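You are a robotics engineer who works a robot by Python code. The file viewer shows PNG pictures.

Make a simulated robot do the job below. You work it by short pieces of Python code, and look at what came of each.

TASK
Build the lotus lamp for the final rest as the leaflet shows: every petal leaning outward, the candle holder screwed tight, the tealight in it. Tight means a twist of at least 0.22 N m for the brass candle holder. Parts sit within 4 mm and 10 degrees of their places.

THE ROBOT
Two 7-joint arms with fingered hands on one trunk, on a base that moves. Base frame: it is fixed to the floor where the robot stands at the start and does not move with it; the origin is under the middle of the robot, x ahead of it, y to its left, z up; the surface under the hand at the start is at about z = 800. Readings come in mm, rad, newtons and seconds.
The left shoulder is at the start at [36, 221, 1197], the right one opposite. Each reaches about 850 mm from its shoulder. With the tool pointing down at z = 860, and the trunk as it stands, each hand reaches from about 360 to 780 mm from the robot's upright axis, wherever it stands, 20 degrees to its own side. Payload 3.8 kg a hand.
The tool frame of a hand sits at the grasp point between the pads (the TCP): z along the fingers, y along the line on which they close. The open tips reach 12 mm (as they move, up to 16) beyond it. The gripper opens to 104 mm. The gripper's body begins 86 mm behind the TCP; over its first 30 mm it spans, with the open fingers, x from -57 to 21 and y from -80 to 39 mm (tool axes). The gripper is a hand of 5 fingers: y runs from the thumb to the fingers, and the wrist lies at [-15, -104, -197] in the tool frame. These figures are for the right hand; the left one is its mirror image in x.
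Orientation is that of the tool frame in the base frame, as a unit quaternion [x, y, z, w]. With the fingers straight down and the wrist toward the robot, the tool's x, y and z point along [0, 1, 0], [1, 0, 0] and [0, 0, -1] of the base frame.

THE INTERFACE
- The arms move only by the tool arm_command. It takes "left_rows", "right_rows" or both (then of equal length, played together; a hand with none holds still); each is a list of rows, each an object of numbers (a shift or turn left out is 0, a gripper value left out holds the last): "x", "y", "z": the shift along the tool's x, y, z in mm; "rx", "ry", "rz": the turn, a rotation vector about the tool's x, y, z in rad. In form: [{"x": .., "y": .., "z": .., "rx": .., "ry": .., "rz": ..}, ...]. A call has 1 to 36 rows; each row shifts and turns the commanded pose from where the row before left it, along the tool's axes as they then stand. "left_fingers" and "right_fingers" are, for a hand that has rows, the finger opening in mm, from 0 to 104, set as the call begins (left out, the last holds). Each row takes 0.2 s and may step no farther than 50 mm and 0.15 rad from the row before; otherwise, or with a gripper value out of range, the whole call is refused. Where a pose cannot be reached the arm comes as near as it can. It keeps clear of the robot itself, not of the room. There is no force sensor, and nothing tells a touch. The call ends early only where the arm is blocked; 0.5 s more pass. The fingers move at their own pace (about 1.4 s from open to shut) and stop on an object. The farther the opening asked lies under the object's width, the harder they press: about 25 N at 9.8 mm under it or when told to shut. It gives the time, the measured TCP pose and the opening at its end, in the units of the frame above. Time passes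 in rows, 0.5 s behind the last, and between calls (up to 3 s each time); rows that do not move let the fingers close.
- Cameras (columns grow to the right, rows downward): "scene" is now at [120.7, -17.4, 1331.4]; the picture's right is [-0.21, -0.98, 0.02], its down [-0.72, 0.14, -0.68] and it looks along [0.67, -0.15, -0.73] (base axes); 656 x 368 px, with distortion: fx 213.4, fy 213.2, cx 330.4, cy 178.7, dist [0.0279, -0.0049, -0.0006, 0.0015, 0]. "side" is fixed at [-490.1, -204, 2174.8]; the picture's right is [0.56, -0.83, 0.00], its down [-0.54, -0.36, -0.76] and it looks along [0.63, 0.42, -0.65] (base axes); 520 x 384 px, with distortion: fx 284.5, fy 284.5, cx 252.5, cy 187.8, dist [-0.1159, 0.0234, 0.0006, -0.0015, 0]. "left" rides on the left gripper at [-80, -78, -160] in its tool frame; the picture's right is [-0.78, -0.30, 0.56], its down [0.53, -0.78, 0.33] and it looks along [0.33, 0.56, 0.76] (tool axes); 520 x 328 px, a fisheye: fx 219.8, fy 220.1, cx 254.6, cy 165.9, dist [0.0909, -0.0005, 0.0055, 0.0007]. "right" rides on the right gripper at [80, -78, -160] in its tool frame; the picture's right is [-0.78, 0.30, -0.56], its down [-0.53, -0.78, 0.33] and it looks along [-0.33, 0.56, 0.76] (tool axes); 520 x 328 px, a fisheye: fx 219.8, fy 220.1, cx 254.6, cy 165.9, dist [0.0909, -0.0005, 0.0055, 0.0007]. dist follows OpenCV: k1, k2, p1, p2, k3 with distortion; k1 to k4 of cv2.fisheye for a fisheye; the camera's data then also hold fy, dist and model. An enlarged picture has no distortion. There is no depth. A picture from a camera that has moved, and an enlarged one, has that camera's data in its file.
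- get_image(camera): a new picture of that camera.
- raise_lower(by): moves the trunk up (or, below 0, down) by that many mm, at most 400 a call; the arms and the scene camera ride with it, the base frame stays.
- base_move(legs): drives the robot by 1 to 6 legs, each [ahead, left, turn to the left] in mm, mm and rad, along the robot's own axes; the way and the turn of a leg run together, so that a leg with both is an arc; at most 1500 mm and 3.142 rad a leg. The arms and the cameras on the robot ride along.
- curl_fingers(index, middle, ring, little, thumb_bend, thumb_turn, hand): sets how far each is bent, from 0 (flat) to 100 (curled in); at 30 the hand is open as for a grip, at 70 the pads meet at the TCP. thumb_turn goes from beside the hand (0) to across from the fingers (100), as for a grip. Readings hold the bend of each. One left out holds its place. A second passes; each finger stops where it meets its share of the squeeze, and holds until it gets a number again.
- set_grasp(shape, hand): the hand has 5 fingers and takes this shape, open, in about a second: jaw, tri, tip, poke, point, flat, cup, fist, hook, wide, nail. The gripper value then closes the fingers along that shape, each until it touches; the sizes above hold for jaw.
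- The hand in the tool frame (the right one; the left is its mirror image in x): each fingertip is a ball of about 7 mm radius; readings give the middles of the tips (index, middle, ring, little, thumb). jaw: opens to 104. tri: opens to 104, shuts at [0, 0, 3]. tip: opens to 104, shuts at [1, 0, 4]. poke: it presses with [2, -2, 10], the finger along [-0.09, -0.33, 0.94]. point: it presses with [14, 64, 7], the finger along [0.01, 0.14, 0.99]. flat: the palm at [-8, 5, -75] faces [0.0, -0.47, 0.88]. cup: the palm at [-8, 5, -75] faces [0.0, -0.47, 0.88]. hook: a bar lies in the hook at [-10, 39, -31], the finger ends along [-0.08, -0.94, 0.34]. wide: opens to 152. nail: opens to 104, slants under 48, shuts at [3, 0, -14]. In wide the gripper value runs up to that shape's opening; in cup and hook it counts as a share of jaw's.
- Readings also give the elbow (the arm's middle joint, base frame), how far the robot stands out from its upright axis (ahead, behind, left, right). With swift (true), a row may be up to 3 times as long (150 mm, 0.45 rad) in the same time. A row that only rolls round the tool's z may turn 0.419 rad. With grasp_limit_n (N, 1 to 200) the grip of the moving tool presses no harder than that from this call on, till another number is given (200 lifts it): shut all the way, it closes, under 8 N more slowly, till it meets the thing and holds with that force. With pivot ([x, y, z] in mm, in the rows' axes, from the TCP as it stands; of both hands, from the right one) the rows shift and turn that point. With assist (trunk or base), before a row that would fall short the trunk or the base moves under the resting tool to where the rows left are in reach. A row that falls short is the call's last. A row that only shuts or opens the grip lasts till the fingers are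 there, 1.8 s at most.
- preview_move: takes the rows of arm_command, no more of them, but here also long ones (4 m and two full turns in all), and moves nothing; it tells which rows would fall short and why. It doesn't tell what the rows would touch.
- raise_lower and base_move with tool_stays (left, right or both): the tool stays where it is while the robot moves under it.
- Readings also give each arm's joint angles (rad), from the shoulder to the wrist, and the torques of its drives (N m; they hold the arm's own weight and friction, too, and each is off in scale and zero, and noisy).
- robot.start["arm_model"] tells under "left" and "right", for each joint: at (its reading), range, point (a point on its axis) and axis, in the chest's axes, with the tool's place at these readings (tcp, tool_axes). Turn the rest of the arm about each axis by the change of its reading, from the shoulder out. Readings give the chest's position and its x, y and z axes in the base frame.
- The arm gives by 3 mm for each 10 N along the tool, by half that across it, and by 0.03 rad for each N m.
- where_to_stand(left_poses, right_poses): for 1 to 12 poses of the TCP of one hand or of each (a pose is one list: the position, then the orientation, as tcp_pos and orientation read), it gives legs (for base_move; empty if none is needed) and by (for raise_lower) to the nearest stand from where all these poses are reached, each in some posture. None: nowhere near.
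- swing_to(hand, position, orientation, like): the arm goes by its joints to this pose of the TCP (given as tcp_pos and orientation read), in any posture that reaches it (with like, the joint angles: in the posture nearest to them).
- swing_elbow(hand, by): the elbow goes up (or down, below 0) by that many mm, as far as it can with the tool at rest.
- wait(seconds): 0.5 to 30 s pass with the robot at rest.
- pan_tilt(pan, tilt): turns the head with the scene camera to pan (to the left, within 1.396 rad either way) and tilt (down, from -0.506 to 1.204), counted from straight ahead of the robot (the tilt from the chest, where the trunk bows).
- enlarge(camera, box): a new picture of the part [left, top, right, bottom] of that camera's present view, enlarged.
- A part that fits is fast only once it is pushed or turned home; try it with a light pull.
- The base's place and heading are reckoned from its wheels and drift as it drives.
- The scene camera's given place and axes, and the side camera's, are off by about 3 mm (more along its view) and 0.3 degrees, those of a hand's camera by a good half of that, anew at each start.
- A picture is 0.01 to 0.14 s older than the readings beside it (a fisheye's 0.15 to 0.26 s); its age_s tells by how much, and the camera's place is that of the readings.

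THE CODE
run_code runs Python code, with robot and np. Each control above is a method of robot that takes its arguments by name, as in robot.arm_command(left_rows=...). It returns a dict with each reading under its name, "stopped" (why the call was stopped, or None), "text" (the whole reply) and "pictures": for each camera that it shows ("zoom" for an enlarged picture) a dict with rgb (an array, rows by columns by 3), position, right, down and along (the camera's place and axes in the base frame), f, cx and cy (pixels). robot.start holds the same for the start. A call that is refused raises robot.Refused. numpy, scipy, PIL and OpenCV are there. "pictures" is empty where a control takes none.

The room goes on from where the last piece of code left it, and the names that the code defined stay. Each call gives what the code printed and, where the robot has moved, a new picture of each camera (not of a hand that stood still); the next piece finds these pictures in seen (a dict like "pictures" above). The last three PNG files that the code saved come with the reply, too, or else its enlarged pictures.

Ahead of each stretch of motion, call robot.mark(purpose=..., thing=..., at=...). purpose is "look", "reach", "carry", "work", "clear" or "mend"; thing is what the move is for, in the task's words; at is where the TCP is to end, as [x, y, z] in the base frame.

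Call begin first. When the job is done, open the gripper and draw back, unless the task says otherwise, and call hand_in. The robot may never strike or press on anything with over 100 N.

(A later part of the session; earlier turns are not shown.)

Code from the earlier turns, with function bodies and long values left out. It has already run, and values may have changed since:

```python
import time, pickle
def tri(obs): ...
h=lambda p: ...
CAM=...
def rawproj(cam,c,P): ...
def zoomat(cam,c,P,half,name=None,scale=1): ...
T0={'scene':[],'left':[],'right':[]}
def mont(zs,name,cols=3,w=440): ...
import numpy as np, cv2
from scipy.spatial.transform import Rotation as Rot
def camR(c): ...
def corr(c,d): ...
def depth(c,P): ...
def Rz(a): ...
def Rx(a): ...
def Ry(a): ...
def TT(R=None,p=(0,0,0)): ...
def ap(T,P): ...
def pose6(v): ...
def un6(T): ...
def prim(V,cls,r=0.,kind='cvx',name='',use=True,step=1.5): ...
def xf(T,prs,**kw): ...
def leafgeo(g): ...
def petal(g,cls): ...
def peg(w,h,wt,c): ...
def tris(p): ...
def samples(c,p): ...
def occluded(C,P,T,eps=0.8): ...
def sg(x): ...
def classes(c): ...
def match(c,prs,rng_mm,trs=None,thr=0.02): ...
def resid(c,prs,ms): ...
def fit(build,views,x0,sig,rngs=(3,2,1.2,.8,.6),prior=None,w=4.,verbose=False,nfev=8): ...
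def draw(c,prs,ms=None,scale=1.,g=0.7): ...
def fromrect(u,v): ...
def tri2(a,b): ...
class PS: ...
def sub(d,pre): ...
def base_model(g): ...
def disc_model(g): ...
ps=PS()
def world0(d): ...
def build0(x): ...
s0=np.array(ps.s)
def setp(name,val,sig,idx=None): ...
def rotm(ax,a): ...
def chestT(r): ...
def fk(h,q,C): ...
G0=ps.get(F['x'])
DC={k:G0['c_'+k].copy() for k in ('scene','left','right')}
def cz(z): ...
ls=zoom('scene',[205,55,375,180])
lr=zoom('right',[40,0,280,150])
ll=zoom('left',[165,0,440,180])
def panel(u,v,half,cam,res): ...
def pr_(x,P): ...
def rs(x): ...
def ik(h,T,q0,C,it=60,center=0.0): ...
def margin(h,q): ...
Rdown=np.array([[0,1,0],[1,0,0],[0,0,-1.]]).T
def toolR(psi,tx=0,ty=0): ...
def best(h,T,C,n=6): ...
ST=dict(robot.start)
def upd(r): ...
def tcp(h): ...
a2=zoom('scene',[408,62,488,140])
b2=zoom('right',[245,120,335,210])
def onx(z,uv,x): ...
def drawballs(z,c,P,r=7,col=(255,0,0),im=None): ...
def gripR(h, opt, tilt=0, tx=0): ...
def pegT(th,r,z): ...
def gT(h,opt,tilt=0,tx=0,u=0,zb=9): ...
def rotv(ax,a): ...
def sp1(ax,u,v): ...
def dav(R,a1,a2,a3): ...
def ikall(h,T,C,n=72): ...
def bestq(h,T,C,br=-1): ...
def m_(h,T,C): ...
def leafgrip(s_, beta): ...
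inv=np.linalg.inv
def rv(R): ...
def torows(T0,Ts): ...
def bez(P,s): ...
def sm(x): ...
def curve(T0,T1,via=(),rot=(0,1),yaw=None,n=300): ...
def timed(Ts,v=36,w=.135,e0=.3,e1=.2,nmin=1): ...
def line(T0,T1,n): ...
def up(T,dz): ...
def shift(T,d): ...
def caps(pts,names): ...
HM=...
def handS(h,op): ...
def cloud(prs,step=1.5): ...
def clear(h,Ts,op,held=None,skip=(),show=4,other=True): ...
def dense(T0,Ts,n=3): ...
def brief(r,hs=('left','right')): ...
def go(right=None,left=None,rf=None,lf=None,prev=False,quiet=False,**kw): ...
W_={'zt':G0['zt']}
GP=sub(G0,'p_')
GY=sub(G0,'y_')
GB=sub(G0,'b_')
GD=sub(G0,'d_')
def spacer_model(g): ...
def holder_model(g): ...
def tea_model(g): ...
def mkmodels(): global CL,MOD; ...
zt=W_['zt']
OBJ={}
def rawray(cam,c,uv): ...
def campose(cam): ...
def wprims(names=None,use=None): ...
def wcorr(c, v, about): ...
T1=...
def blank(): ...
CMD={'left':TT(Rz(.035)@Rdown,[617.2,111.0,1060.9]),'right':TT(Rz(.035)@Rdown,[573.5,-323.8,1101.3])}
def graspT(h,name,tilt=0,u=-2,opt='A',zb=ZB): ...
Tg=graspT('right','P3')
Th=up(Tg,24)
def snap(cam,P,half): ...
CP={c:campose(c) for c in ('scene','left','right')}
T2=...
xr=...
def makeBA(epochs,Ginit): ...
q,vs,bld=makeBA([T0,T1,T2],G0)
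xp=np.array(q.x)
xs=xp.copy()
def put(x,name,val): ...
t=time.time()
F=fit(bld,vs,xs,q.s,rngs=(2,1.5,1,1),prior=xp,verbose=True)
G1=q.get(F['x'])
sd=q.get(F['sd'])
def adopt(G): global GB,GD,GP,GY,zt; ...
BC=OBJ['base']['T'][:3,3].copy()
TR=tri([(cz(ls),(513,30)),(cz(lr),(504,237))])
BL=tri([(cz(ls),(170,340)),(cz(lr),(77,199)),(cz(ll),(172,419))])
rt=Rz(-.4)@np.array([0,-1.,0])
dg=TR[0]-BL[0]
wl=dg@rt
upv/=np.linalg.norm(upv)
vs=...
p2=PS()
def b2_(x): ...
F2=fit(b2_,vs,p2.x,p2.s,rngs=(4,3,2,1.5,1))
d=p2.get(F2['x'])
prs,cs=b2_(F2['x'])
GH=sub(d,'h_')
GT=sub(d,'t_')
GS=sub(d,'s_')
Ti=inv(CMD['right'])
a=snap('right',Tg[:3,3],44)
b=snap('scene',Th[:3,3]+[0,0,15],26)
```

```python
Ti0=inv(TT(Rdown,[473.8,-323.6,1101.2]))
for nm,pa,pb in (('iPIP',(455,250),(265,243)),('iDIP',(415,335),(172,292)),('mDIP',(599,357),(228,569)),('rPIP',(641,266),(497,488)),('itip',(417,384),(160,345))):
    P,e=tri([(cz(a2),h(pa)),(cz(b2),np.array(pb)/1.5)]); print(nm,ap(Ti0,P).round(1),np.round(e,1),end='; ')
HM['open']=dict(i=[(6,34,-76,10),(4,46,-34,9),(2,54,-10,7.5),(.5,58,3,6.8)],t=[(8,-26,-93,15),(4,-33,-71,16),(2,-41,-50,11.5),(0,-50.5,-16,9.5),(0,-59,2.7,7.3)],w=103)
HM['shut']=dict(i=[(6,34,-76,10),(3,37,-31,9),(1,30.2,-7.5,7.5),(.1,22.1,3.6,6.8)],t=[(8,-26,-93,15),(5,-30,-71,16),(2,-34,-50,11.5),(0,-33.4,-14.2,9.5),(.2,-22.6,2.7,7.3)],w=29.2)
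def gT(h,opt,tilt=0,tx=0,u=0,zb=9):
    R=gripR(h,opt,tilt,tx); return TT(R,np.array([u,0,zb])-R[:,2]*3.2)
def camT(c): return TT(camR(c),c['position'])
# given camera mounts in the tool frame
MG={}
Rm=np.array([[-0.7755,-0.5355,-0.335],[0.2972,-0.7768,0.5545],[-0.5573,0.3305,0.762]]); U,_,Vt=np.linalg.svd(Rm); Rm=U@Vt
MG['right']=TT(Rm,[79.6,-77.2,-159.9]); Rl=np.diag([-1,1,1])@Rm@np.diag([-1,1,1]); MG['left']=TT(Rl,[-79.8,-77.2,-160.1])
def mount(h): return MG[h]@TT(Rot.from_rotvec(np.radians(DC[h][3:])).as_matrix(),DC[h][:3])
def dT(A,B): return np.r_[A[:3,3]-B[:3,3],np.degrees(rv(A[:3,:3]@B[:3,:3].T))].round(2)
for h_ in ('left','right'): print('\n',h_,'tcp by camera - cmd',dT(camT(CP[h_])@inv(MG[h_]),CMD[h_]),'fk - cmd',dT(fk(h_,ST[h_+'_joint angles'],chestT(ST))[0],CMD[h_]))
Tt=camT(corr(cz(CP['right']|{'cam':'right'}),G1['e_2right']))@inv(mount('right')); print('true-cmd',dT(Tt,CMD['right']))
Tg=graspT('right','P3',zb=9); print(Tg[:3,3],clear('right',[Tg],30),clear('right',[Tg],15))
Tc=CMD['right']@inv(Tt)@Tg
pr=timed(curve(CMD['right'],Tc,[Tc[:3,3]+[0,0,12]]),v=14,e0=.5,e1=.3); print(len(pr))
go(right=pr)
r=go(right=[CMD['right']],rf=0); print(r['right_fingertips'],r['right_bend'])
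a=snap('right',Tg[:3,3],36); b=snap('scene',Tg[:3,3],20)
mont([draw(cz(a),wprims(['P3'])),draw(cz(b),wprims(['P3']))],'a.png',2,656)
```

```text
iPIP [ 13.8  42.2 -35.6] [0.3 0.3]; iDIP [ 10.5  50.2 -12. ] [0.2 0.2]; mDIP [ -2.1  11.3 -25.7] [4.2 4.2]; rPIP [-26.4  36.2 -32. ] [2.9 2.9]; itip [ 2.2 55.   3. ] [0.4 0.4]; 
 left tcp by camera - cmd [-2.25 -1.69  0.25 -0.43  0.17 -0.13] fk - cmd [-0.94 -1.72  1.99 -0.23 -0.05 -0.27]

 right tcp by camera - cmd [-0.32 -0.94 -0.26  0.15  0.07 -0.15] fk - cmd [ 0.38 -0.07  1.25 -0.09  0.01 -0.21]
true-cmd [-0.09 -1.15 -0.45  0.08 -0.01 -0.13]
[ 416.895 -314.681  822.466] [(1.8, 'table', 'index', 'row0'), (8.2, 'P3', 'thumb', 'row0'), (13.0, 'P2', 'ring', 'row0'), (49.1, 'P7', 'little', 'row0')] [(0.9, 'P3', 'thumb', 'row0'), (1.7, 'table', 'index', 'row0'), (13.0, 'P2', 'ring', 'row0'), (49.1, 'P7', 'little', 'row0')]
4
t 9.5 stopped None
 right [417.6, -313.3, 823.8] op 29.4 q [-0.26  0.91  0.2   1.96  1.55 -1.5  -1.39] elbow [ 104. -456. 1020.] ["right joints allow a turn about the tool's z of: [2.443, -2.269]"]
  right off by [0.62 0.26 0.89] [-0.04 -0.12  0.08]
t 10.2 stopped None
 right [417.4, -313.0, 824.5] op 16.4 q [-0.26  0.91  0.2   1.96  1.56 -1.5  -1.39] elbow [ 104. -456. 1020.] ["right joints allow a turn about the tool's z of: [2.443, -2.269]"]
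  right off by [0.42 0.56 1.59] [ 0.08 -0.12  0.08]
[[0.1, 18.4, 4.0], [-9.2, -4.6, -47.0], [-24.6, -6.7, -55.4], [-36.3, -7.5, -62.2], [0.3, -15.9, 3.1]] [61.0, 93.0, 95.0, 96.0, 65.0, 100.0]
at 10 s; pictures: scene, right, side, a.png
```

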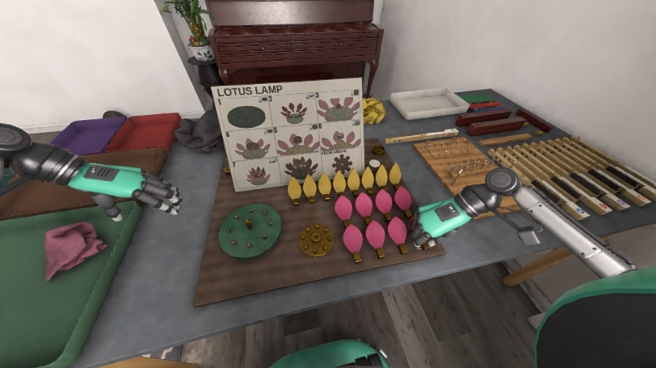

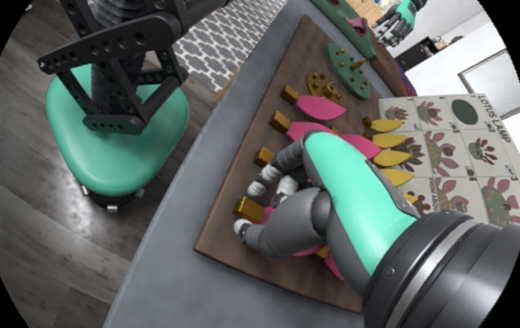

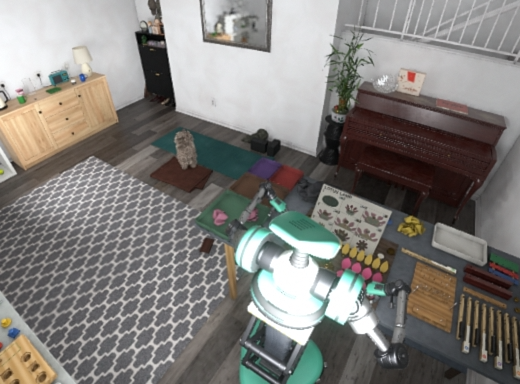

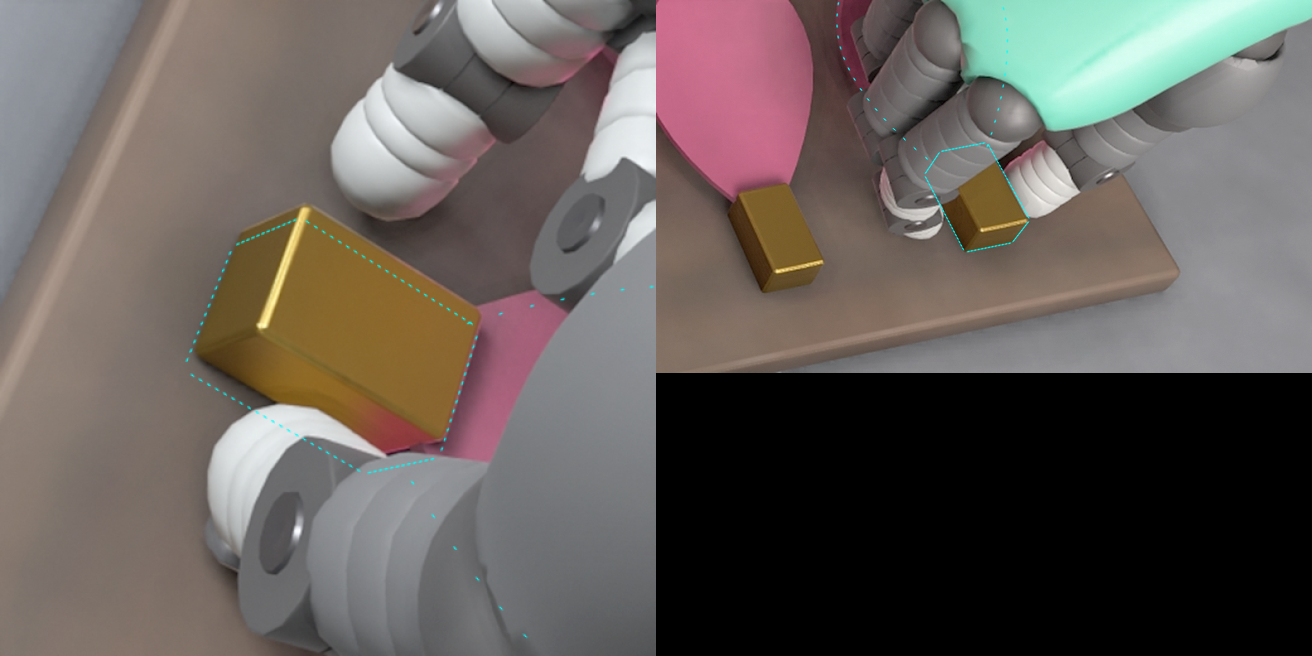

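```python
r=upd(robot.wait(seconds=0.6)); print(brief(r,['right'])); print(r['right_fingertips'],r['right_bend'])
a=snap('right',Tg[:3,3],36); b=snap('scene',Tg[:3,3],14)
mont([draw(cz(a),wprims(['P3'])),draw(cz(b),wprims(['P3']))],'a.png',2,600)
```

```text
t 10.8 stopped None
 right [416.8, -312.4, 825.4] op 6.4 q [-0.26  0.91  0.2   1.96  1.56 -1.5  -1.39] elbow [ 104. -456. 1020.]
[[0.9, 10.7, 5.3], [-9.2, -4.6, -47.0], [-24.6, -6.7, -55.4], [-36.3, -7.5, -62.2], [0.3, -16.3, 2.6]] [64.0, 93.0, 95.0, 96.0, 64.0, 100.0]
at 11 s; pictures: scene, right, side, a.png
```

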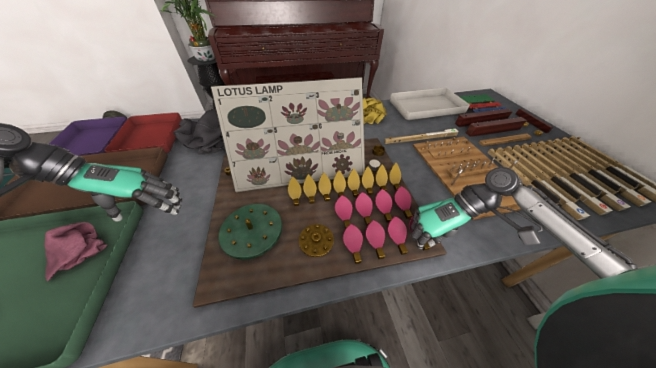

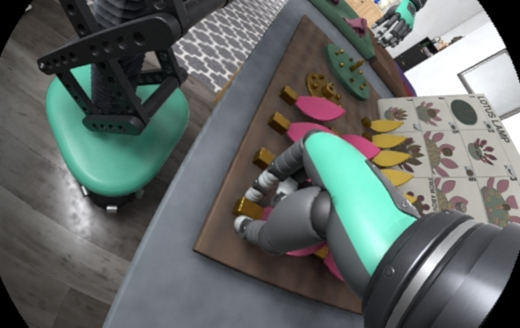

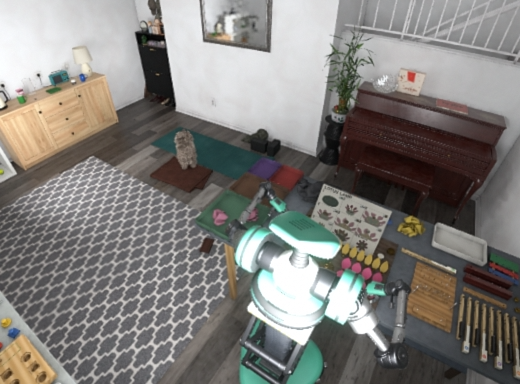

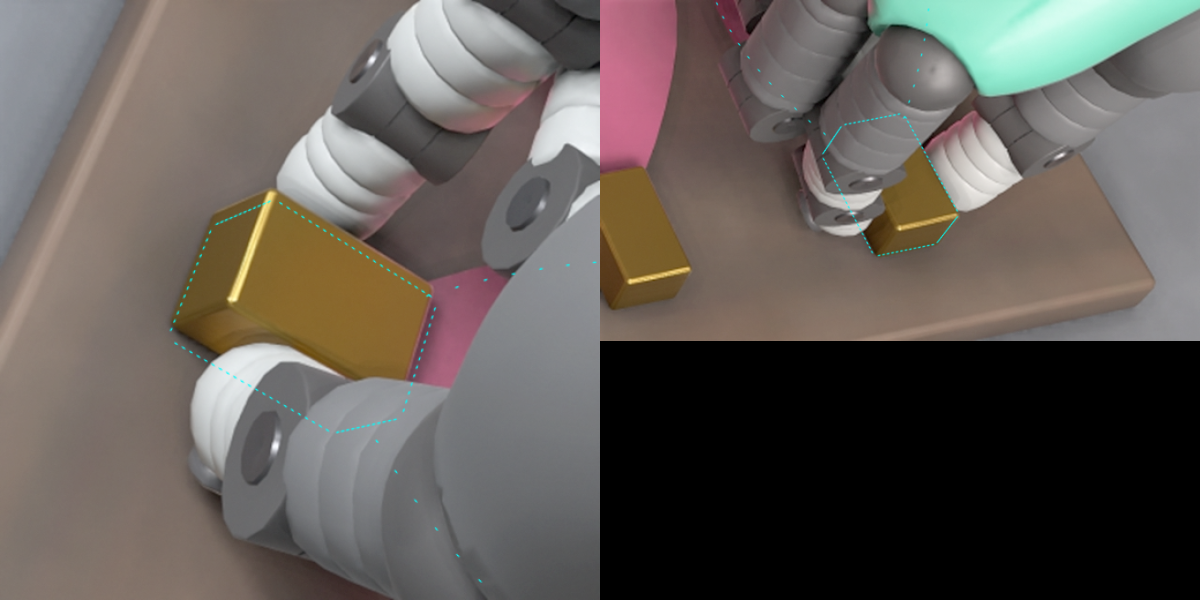

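```python
Tp=OBJ['P3']['T'].copy(); HG=inv(Tg)@Tp
def seatT(k,kind='pink'):
    if kind=='pink': return OBJ['base']['T']@TT(Rz(45*k))@TT(None,[GB['pr']+OFF['pink'],0,0])
    return OBJ['disc']['T']@TT(Rz(45*k+22.5))@TT(None,[GD['pr']+OFF['yellow'],0,GD['H']])
OFF={'pink':4.1,'yellow':1.6}
robot.mark(purpose='carry',thing='pink petal',at=(seatT(0)@inv(HG))[:3,3].round().tolist())
T0_=CMD['right']; r=go(right=[up(T0_,d) for d in (3,10,20,28,30,30,30)]); print(r['right_fingertips'],r['right_bend'])
def heldprims(name,T): return xf(T,MOD[OBJ[name]['m']])
def perturb(T,v,about=(0,0,0)):
    # shift and turn (deg) in the part's own axes, about a point of it
    ab=np.array(about,float); return T@TT(None,ab+np.array(v[:3]))@TT(Rot.from_rotvec(np.radians(v[3:6])).as_matrix())@TT(None,-ab)
a=snap('right',CMD['right'][:3,3],40); b=snap('scene',CMD['right'][:3,3]+[20,0,10],22)
Te=camT(cz(a))@inv(mount('right')); T_in=Te@HG
def bld(x):
    p=heldprims('P3',perturb(T_in,x[:6],(0,0,9))); return [p,p],[cz(a),wcorr(cz(b),np.r_[x[6:9],0,0,0],np.zeros(3))]
Fh=fit(bld,[a,b],np.zeros(9),[3,3,3,8,8,8,.5,.5,.5],rngs=(5,4,3,2,1,.7)); print(Fh['x'],Fh['sd'],Fh['n'],Fh['mad']); p,cs=bld(Fh['x'])
mont([draw(c,p[0],m) for c,m in zip(cs,Fh['M'])],'a.png',2,656)
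```

```text
t 12.5 stopped None
 right [418.1, -314.1, 851.9] op 5.4 q [-0.26  0.93  0.26  2.01  1.59 -1.54 -1.34] elbow [ 104. -459. 1031.] ["right joints allow a turn about the tool's z of: [1.571, -2.443]"]
  right off by [ 1.12 -0.54 -1.01] [-0.04 -0.01  0.08]
[[0.3, 9.8, 5.2], [-9.5, -1.9, -58.8], [-24.7, -5.8, -64.6], [-36.9, -5.8, -70.4], [0.3, -12.9, 1.8]] [66.0, 100.0, 100.0, 100.0, 65.0, 100.0]
[-0.161 -0.94  -2.046 -3.191  1.05   1.653  0.46   0.273  0.126] [0.247 0.253 0.498 1.636 0.916 0.638 0.258 0.472 0.455] 102 0.10762329450149426
at 13 s; pictures: scene, right, side, a.png
```

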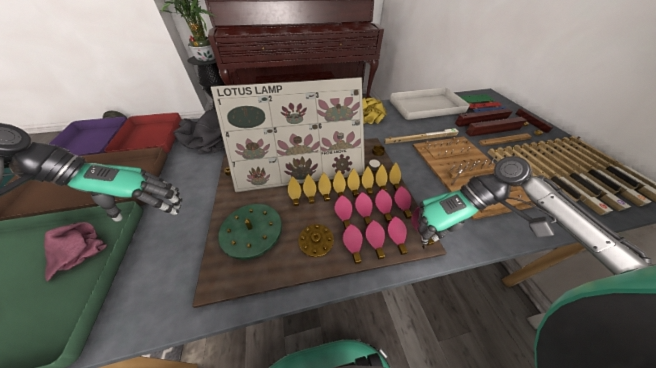

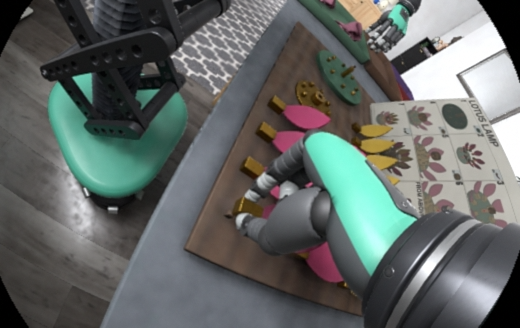

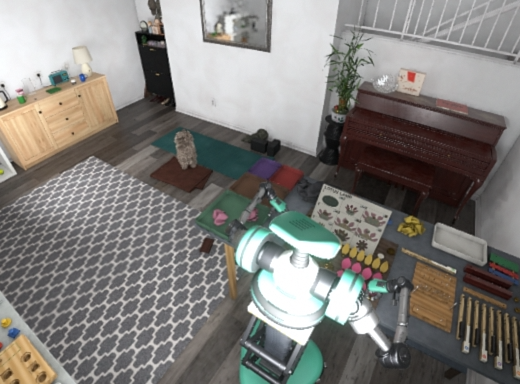

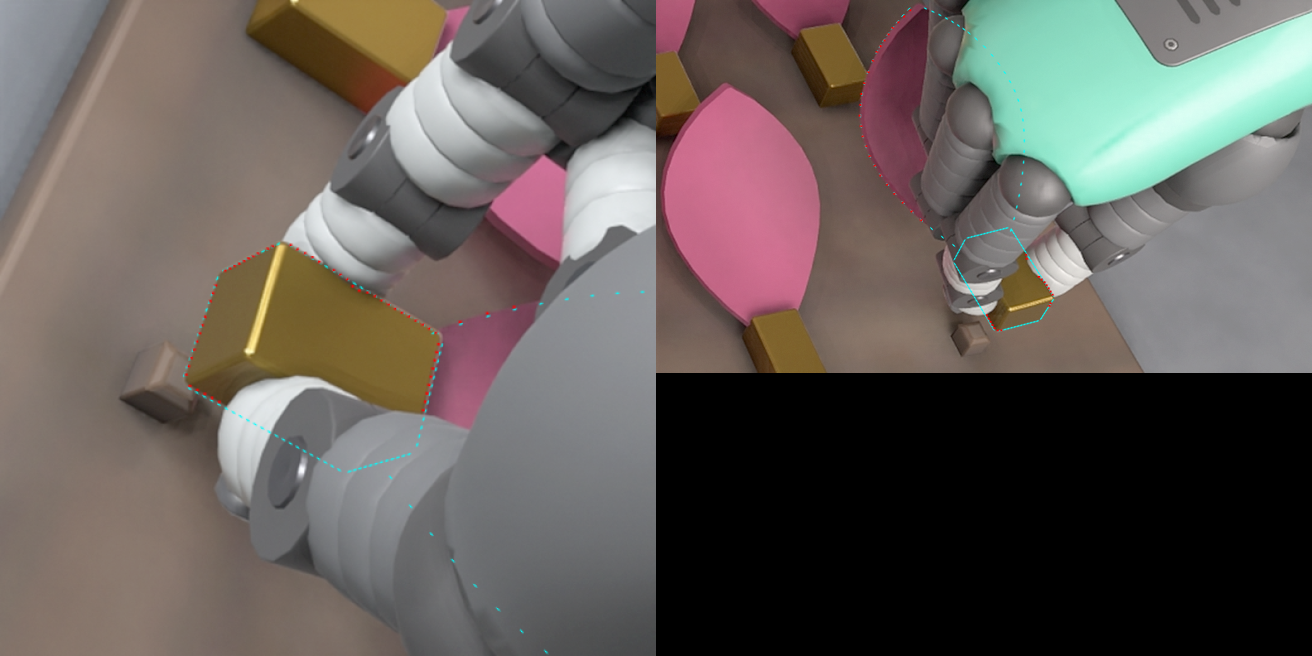

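```python
Pw=ap(Tp,[-4,0,4]); a1=snap('right',Pw,16); b1=snap('scene',Pw,7); a3=snap('right',[440,-230,820],42); b3=snap('scene',[440,-260,820],26)
Theld=perturb(T_in,Fh['x'][:6],(0,0,9))
def bld(x):
    p=xf(Tp@pose6([x[0],x[1],0,x[2]]),[prim(peg(x[3],x[4],x[5],2),'any',step=.5)])+xf(Theld,MOD['pink'],use=False)+wprims(['P0','P1','P2','P4','P5','P6'])
    ca=lambda z:corr(cz(z),x[6:12]); cb=lambda z:corr(cz(z),x[12:18])
    return [p]*4,[ca(a1),cb(b1),ca(a3),cb(b3)]
Fp=fit(bld,[a1,b1,a3,b3],[-4,0,0,6.8,8.7,4.5]+[0]*12,[2,1,1,.5,.7,.3]+[.5,.5,.5,.07,.07,.07]*2,rngs=(2,1.5,1,.7,.7)); print(Fp['x'],Fp['sd'][:6],Fp['mad']); p,cs=bld(Fp['x'])
mont([draw(c,p[0],m) for c,m in zip(cs[:2],Fp['M'][:2])],'a.png',2,520)
```

```text
[-3.796 -0.023  0.068  6.847  8.785  4.5   -0.207  0.216 -0.653 -0.021  0.     0.026  0.191 -0.266 -0.345  0.006 -0.009 -0.021] [0.092 0.093 0.817 0.093 0.242 0.3  ] 0.11254366789062238
at 13 s; pictures: a.png
```

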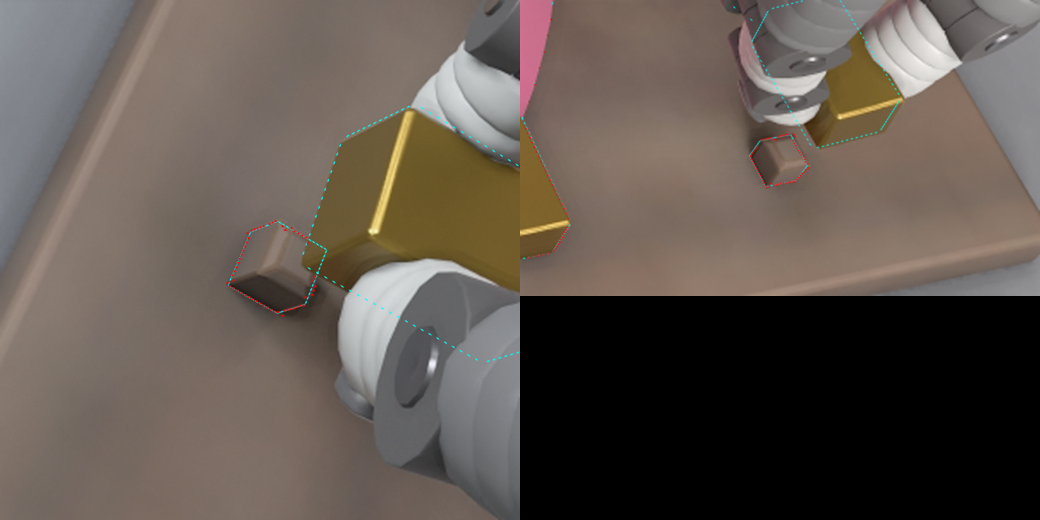

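```python
OFF['pink']=3.95; GB.update(pw=6.85,ph=8.8); GD.update(pw=6.85,ph=8.9,pc=2.1); mkmodels()
src3=r'''
_ph=(1+5**.5)/2
ICO=np.array([[0,a,b*_ph] for a in(1,-1) for b in(1,-1)]+[[a,b*_ph,0] for a in(1,-1) for b in(1,-1)]+[[b*_ph,0,a] for a in(1,-1) for b in(1,-1)],float); ICO/=np.linalg.norm(ICO[0])*.88
def handocc(h,T,hm=None):
    op=np.array(ST[h+'_fingertips'],float)*([-1,1,1] if h=='left' else [1,1,1]); L=[]
    for k,tip,w in (('i',op[0],(0,.45,.85,1)),('t',op[4],(0,.2,.5,.8,1))):
        A=np.array(HM['shut'][k],float); d=tip-A[-1,:3]; A[:,:3]+=np.outer(w,d); L+=list(zip(A,A[1:]))
    for ch in ([(-12,36,-75,10),(-11,30,-30,9),(-10,9,-30,8),(-9,-3,-52,7)],[(-29,35,-76,10),(-28,28,-34,9),(-27,6,-34,8)],[(-46,28,-78,9),(-43,20,-42,8),(-40,3,-42,7.5)],[(5,28,-82,15),(-38,28,-82,15)],[(0,20,-88,17),(-5,-45,-125,28)],[(-35,20,-88,17),(-25,-45,-125,28)],[(-15,-58,-137,40),(-15,-104,-197,55)]):
        A=np.array(ch,float); L+=list(zip(A,A[1:]))
    out=[]
    for a,b in L:
        V=np.r_[a[:3]+ICO*a[3],b[:3]+ICO*b[3]]
        if h=='left': V=V*[-1,1,1]
        out.append(prim(ap(T,V),'any',use=False,name='hand'))
    return out
def visible(cam,c,P,m=12):
    uv=rawproj(cam,c,P)[0]; C=CAM[cam]; return depth(c,P)>30 and m<uv[0]<C['W']-m and m<uv[1]<C['H']-m
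def halfpx(cam,c,P,mm,lo): return max(lo,mm*CAM[cam]['fx']/np.linalg.norm(P-c['position']))
def shots(h,P,Pc=None,mm=60,mmc=95):
    vs=[]
    for cam in (h,'left' if h=='right' else 'right','scene'):
        c=campose(cam)
        if not visible(cam,c,P): continue
        if cam==h: vs.append(zoomat(cam,c,ap(camT(c)@inv(MG[h]),[0,0,8]),40)); vs.append(zoomat(cam,c,P,halfpx(cam,c,P,mm+15,50)))
        else: vs.append(zoomat(cam,c,P,halfpx(cam,c,P,mm,30 if cam!='scene' else 22)))
        if Pc is not None and visible(cam,c,Pc): vs.append(zoomat(cam,c,Pc,halfpx(cam,c,Pc,mmc,30)))
    return [v for v in vs if v['f']>300]
def measure(h,free,vs,static,rngs=(4,3,2,1.2,.8,.6),pic='a.png',show=None,camsig=(.7,.7,.7,.1,.1,.1),w=440):
    """free: name -> (pose guess, sigmas(6), pivot, riders); the cameras get their own small errors"""
    cams=sorted({v['cam'] for v in vs}); names=list(free); n=len(names)
    rid={r:inv(OBJ[k]['T'])@OBJ[r]['T'] for k in names for r in free[k][3]}
    fixed=wprims([s for s in static if s not in free and s not in rid])
    for hh in ('left','right'):
        own=[v for v in vs if v['cam']==hh]; Th=camT(cz(own[0]))@inv(mount(hh)) if own else tcp(hh)
        if np.linalg.norm(Th[:3,3]-free[names[0]][0][:3,3])<220: fixed=fixed+handocc(hh,Th)
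    def poses(x):
        out={}
        for i,k in enumerate(names):
            out[k]=perturb(free[k][0],x[6*i:6*i+6],free[k][2])
            for r in free[k][3]: out[r]=out[k]@rid[r]
        return out
    def bld(x):
        p=list(fixed)
        for k,T in poses(x).items(): p+=xf(T,MOD[OBJ[k]['m']])
        return [p]*len(vs),[corr(cz(v),x[6*(n+cams.index(v['cam'])):][:6]) for v in vs]
    sig=np.concatenate([np.array(free[k][1],float) for k in names]+[camsig]*len(cams))
    F=fit(bld,vs,np.zeros(len(sig)),sig,rngs=rngs); x=F['x']; p,cs=bld(x); out=poses(x); k0=len(fixed)
    for i,k in enumerate(names): print('  %s d'%k,x[6*i:6*i+6].round(2),'sd',F['sd'][6*i:6*i+6].round(2))
    print('  n',F['n'],'mad %.2f'%F['mad'],'cam',{c:x[6*(n+i):][:6].round(1).tolist() for i,c in enumerate(cams)})
    if pic:
        ix=show if show is not None else [i for i,v in enumerate(vs) if i==0 or v['cam']!=vs[i-1]['cam']]
        ims=[draw(cs[i],[q for q in p[0] if q['use']],F['M'][i]) for i in ix]; ims=[im[:,(im.shape[1]-im.shape[0])//2:][:,:im.shape[0]] for im in ims]
        mont(ims,pic,len(ims),w)
    for v,c in zip(vs,cs):
        if v['cam']==h: out['tcp']=camT(c)@inv(mount(h))
    out['cs']=cs; out['F']=F
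    return out
'''
open('meas.py','w').write(src3); exec(src3)
def settle(Ts,n=2): return Ts+[Ts[-1]]*n
HG=inv(Te)@perturb(T_in,Fh['x'][:6]*[1,1,1,.6,.6,.8],(0,0,9))
Th=up(seatT(0),14)@inv(HG); c0=CMD['right']
pr=timed(curve(c0,Th,[c0[:3,3]+[0,0,80],Th[:3,3]+[0,-20,120]]))
print(len(pr),clear('right',dense(c0,pr),10,held=('P3',HG),show=6))
if go(right=settle(pr),prev=True):
    r=go(right=settle(pr)); print(r['right_fingertips'])
    vs=shots('right',ap(seatT(0),[25,0,30]),BC)
    M=measure('right',{'P3':(CMD['right']@HG,[3,3,3,5,5,5],(0,0,9),[]),'base':(OBJ['base']['T'],[.5,.5,.1,.03,.03,.3],(0,0,0),[])},vs,['disc','Y0','Y1'],w=520)
    print('held vs seat',un6(inv(M['base']@inv(OBJ['base']['T'])@seatT(0))@M['P3']), 'tcp-cmd',dT(M['tcp'],CMD['right']))
```

```text
18 [(5.2, 'base', 'held', 'row53'), (11.8, 'base', 'thumb', 'row53'), (24.3, 'P2', 'held', 'row0'), (29.8, 'table', 'held', 'row53'), (33.6, 'table', 'thumb', 'row53'), (39.1, 'P2', 'index', 'row0')]
preview 20 rows: every row is in reach
t 16.8 stopped None
 right [606.4, 119.5, 853.8] op 5.4 q [ 0.92  0.   -0.82  1.14  1.07 -1.27 -0.83] elbow [ 363. -200. 1015.] ["right joints allow a turn about the tool's z of: [1.92, -0.698]"]
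  right off by [ 0.22 -0.91 -0.52] [ 0.04  0.18 -0.14]
[[0.3, 9.8, 5.2], [-9.5, -1.9, -58.8], [-25.4, -4.1, -65.4], [-36.9, -5.8, -70.4], [0.9, -12.6, 2.9]]
  P3 d [-0.97 -1.47 -0.69 -0.15  1.95 -1.58] sd [0.15 0.11 0.15 0.91 0.48 0.29]
  base d [ 0.17 -0.02  0.03 -0.01  0.01 -0.03] sd [0.11 0.08 0.08 0.03 0.03 0.05]
  n 1794 mad 0.11 cam {'left': [0.8, -0.3, 0.2, 0.0, 0.0, -0.1], 'right': [-0.5, -0.3, -0.4, 0.1, 0.1, -0.0], 'scene': [0.1, 0.0, -0.0, 0.0, 0.0, 0.0]}
held vs seat [-1.444 -1.448 13.303 -1.557  1.934 -0.164] tcp-cmd [ 0.06 -0.75 -0.72  0.21  0.3  -0.12]
at 17 s; pictures: scene, right, side, a.png
```

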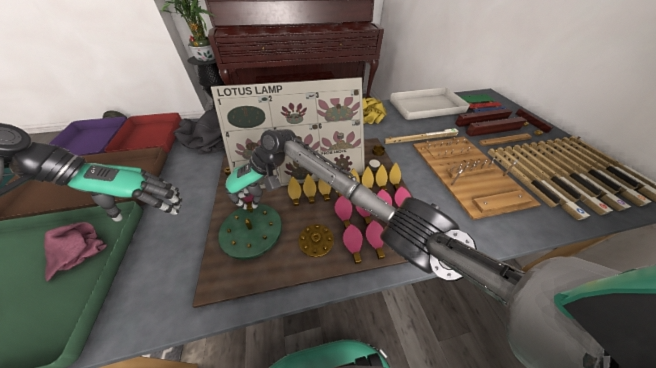

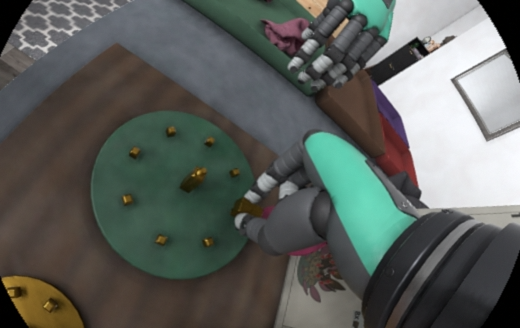

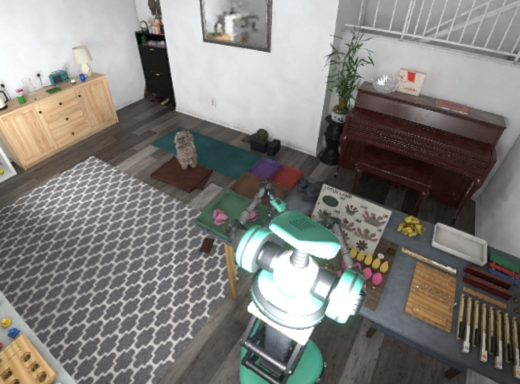

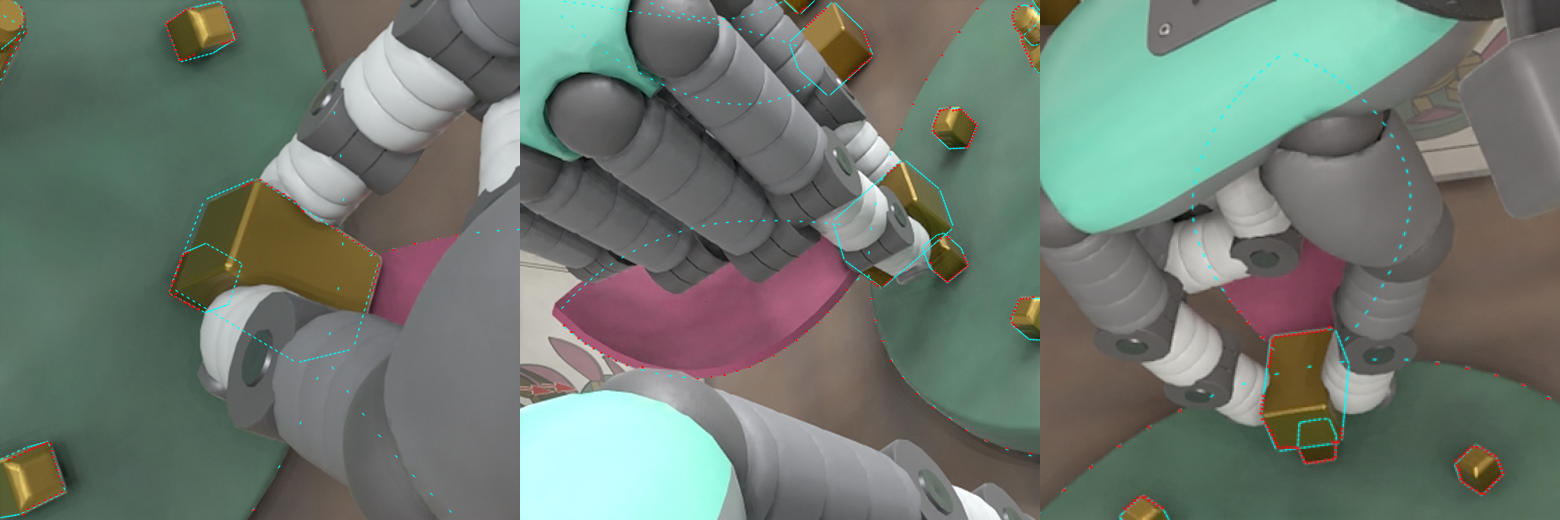

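```python
def aim(h,Theld,Ttarget): return Ttarget@inv(Theld)@CMD[h]
OBJ['base']['T']=M['base']; 
T1_=aim('right',M['P3'],up(seatT(0),10.2))
r=go(right=settle(line(CMD['right'],T1_,2),2))
vs=shots('right',ap(seatT(0),[25,0,30]),BC)
M=measure('right',{'P3':(up(seatT(0),10.2),[2,2,2,2,2,2],(0,0,9),[]),'base':(OBJ['base']['T'],[.3,.3,.1,.03,.03,.2],(0,0,0),[])},vs,['disc','Y0','Y1'],rngs=(2.5,1.5,1,.7,.6),w=400)
print('held vs seat',un6(inv(M['base']@inv(OBJ['base']['T'])@seatT(0))@M['P3']), 'tcp-cmd',dT(M['tcp'],CMD['right']), ST['right_joint torques'])
```

```text
t 17.8 stopped None
 right [607.7, 123.0, 851.3] op 5.4 q [ 0.92  0.   -0.83  1.15  1.06 -1.25 -0.87] elbow [ 360. -200. 1014.] ["right joints allow a turn about the tool's z of: [1.745, -0.698]"]
  right off by [0.64 1.21 0.11] [-0.24  0.14  0.1 ]
  P3 d [-0.16 -0.03  0.18  0.58  0.36  0.  ] sd [0.14 0.11 0.14 0.84 0.47 0.33]
  base d [ 0.02 -0.02  0.   -0.01  0.01  0.01] sd [0.1  0.08 0.08 0.03 0.03 0.04]
  n 1773 mad 0.11 cam {'left': [0.7, -0.2, -0.1, 0.0, 0.0, -0.1], 'right': [-0.8, -0.3, -1.4, 0.0, 0.0, 0.0], 'scene': [0.0, -0.1, 0.2, 0.0, 0.0, 0.0]}
held vs seat [-0.245  0.063 10.38  -0.009  0.354  0.584] tcp-cmd [-0.31 -0.94 -0.31 -0.08  0.24  0.02] [16.77, -4.78, 4.68, 5.75, 0.67, 0.57, -0.11]
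at 18 s; pictures: scene, side, a.png
```

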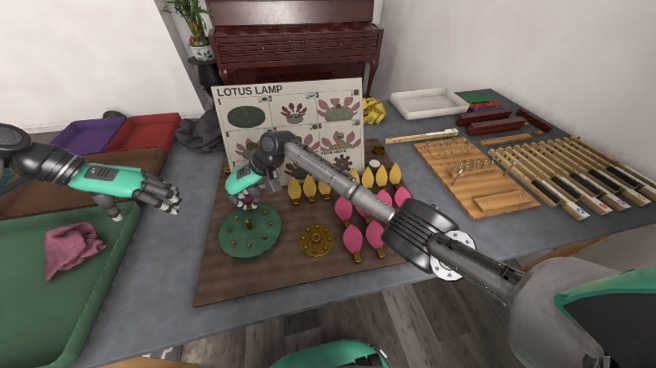

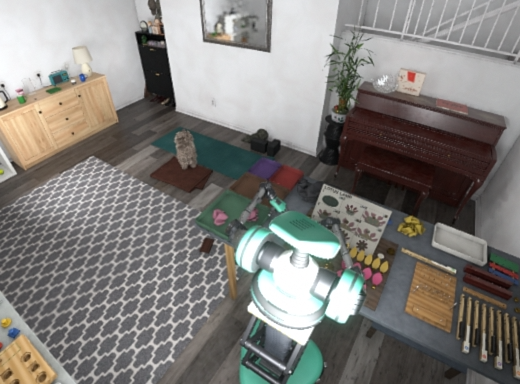

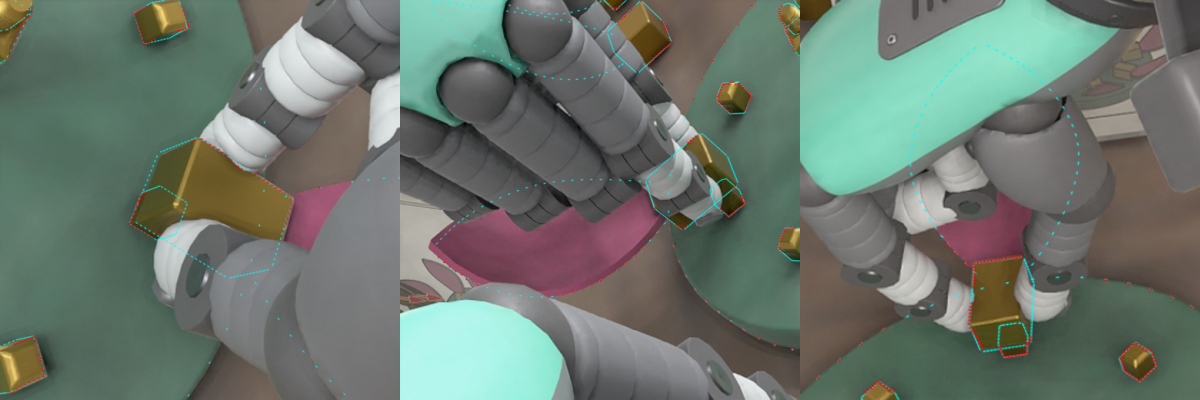

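```python
def wrench(h,t0,t1):
    T,P,A=fk(h,ST[h+'_joint angles'],chestT(ST)); J=np.r_[np.cross(A,T[:3,3]-P).T/1000,A.T]; return np.linalg.lstsq(J.T,np.array(t1)-np.array(t0),rcond=None)[0].round(2)
tq0=ST['right_joint torques']
OBJ['base']['T']=M['base']
Tz=aim('right',M['P3'],seatT(0)@TT(Rx(.3)@Ry(.15)))
robot.mark(purpose='work',thing='pink petal',at=Tz[:3,3].round().tolist())
r=go(right=settle(line(CMD['right'],Tz,5),2)); print(r['right_fingertips'],ST['right_joint torques'],wrench('right',tq0,ST['right_joint torques']))
def look(h,name,k,kind='pink',dz=0,w=400,sig=(2,2,3,2,3,3),rngs=(3.5,2.5,1.5,1,.7,.6),pic='a.png',guess=None):
    vs=shots(h,ap(seatT(k,kind),[25,0,30]),BC); S=seatT(k,kind)
    on=[n for n in OBJ if OBJ[n].get('on')and n!=name]; st=[n for n in OBJ if n not in on and n!=name and n!='leaflet' and np.linalg.norm(OBJ[n]['T'][:2,3]-BC[:2])<260]
    M=measure(h,{name:(up(S,dz) if guess is None else guess,sig,(0,0,9),[]),'base':(OBJ['base']['T'],[.5,.5,.1,.03,.03,.4],(0,0,0),on)},vs,st,rngs=rngs,w=w,pic=pic)
    for n in on+['base']: OBJ[n]['T']=M[n]
    M['rel']=un6(inv(seatT(k,kind))@M[name]); print('  REL',M['rel'].round(2),'tcp-cmd',dT(M['tcp'],CMD[h]) if 'tcp' in M else '','base',un6(M['base'])[[0,1,3]].round(2)); return M
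M=look('right','P3',0,dz=1)
```

```text
t 19.3 stopped None
 right [607.1, 121.1, 840.6] op 5.5 q [ 0.9   0.   -0.84  1.14  1.06 -1.23 -0.88] elbow [ 363. -201. 1011.] ["right joints allow a turn about the tool's z of: [1.745, -0.698]"]
  right off by [-0.15 -0.7  -0.2 ] [ 0.04 -0.    0.09]
[[0.3, 9.8, 5.2], [-9.5, -1.9, -58.8], [-25.4, -4.1, -65.4], [-36.9, -5.8, -70.4], [0.9, -12.6, 2.9]] [15.54, -4.24, 4.14, 5.48, 0.48, 0.49, -0.09] [-3.36 -1.52 -1.49  0.27 -0.68 -0.45]
  P3 d [ 0.36 -0.2  -1.01 -0.45 -0.35  0.08] sd [0.13 0.11 0.15 0.62 0.33 0.33]
  base d [-0.11  0.04  0.02 -0.01  0.01  0.04] sd [0.1  0.08 0.08 0.03 0.03 0.05]
  n 1692 mad 0.11 cam {'left': [0.9, -0.3, 0.2, 0.0, 0.0, -0.1], 'right': [0.6, 0.5, -0.1, 0.0, 0.1, -0.1], 'scene': [0.1, -0.1, -0.0, 0.0, 0.0, 0.0]}
  REL [ 0.52 -0.35 -0.02  0.05 -0.36 -0.45] tcp-cmd [-0.43 -1.16 -0.49  0.19 -0.01  0.03] base [551.13 119.97  -0.34]
at 19 s; pictures: scene, right, side, a.png
```

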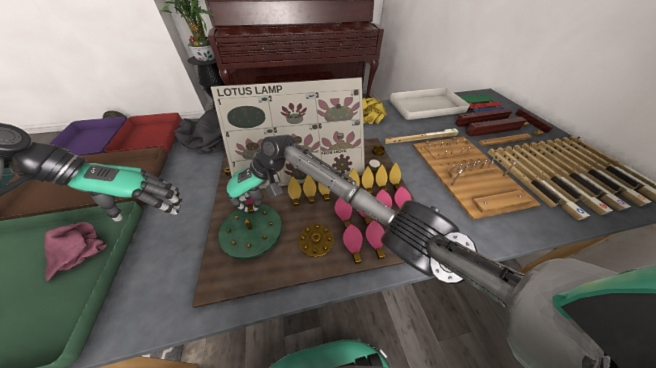

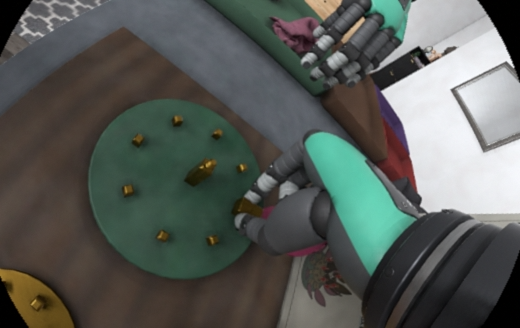

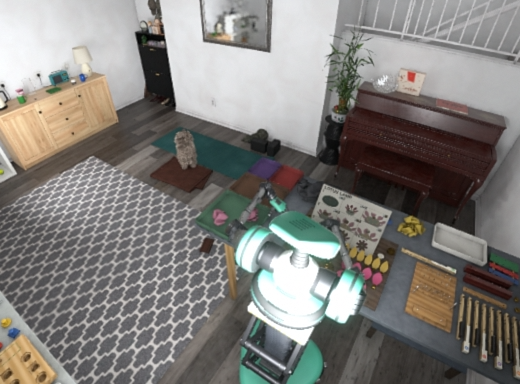

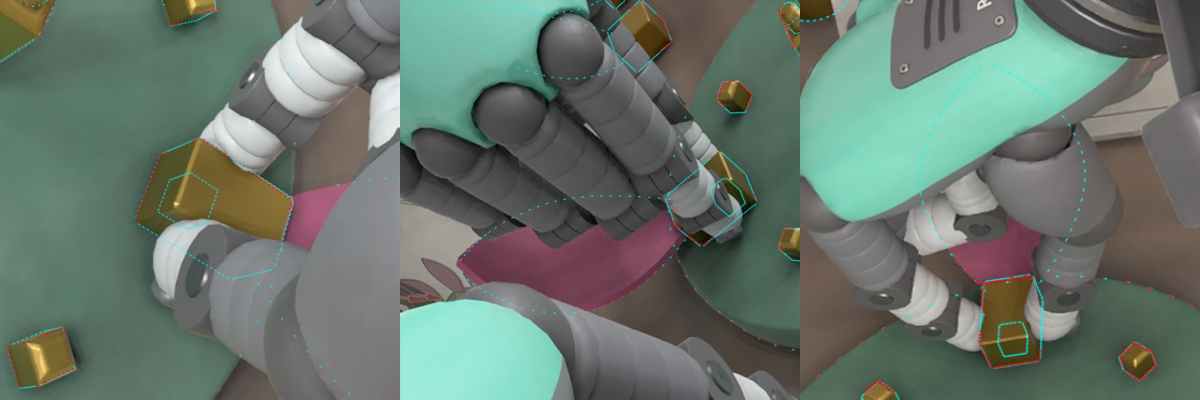

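```python
Ts=CMD['right'].copy(); tq1=ST['right_joint torques']
r=go(right=[up(Ts,-2),up(Ts,-4),up(Ts,-4),up(Ts,-4)]); print(r['right_fingertips'],wrench('right',tq1,ST['right_joint torques']))
M=look('right','P3',0,pic=None)
r=go(right=[up(Ts,-1.5),up(Ts,1),up(Ts,2.2),up(Ts,2.2),up(Ts,2.2)]); print(r['right_fingertips'],wrench('right',tq1,ST['right_joint torques']))
M=look('right','P3',0,dz=1)
```

```text
t 20.2 stopped None
 right [607.2, 121.3, 840.4] op 5.1 q [ 0.9   0.   -0.84  1.14  1.06 -1.23 -0.89] elbow [ 363. -199. 1008.] ["right joints allow a turn about the tool's z of: [1.745, -0.524]"]
  right off by [-0.05 -0.5   3.6 ] [ 0.04 -0.    0.09]
[[1.0, 9.0, 4.2], [-9.5, -1.9, -58.8], [-25.4, -4.1, -65.4], [-36.9, -5.8, -70.4], [1.1, -13.9, 1.9]] [ 0.41  1.07 -5.14 -0.06 -0.06  0.02]
  P3 d [ 0.5  -0.28 -0.19 -0.03 -0.19 -0.16] sd [0.13 0.11 0.14 0.67 0.34 0.36]
  base d [ 0.01 -0.01 -0.01 -0.01  0.01 -0.01] sd [0.1  0.08 0.08 0.03 0.03 0.05]
  n 1696 mad 0.11 cam {'left': [0.8, -0.5, -0.2, 0.0, 0.0, -0.1], 'right': [0.5, 0.6, -0.1, 0.0, 0.1, -0.1], 'scene': [0.1, -0.2, -0.0, 0.0, 0.0, 0.0]}
  REL [ 0.53 -0.27 -0.17 -0.15 -0.2  -0.02] tcp-cmd [-0.37 -1.03  3.32  0.24 -0.06  0.02] base [551.14 119.96  -0.35]
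t 21.5 stopped None
 right [607.5, 121.5, 842.7] op 5.1 q [ 0.9   0.01 -0.83  1.14  1.05 -1.24 -0.88] elbow [ 362. -202. 1011.] ["right joints allow a turn about the tool's z of: [1.745, -0.698]"]
  right off by [ 0.25 -0.3  -0.3 ] [ 0.04 -0.    0.09]
[[1.6, 9.9, 4.0], [-9.5, -1.9, -58.8], [-25.4, -4.1, -65.4], [-36.9, -5.8, -70.4], [1.1, -13.9, 1.9]] [-0.01 -1.21  1.9   0.08 -0.12 -0.03]
  P3 d [ 0.32 -0.34  0.61 -0.76 -0.93 -0.67] sd [0.14 0.11 0.14 0.58 0.29 0.31]
  base d [ 0.01  0.02  0.03 -0.    0.01  0.02] sd [0.1  0.08 0.08 0.03 0.03 0.05]
  n 1687 mad 0.12 cam {'left': [0.8, -0.3, -0.3, 0.0, 0.0, -0.1], 'right': [-1.6, 0.7, 0.5, -0.0, 0.0, 0.1], 'scene': [0.1, -0.2, -0.0, 0.0, 0.0, 0.0]}
  REL [ 0.46 -0.5   1.59 -0.68 -0.94 -0.75] tcp-cmd [-0.38 -1.08 -0.97  0.09  0.12  0.06] base [551.15 119.98  -0.33]
at 22 s; pictures: scene, side, a.png
```

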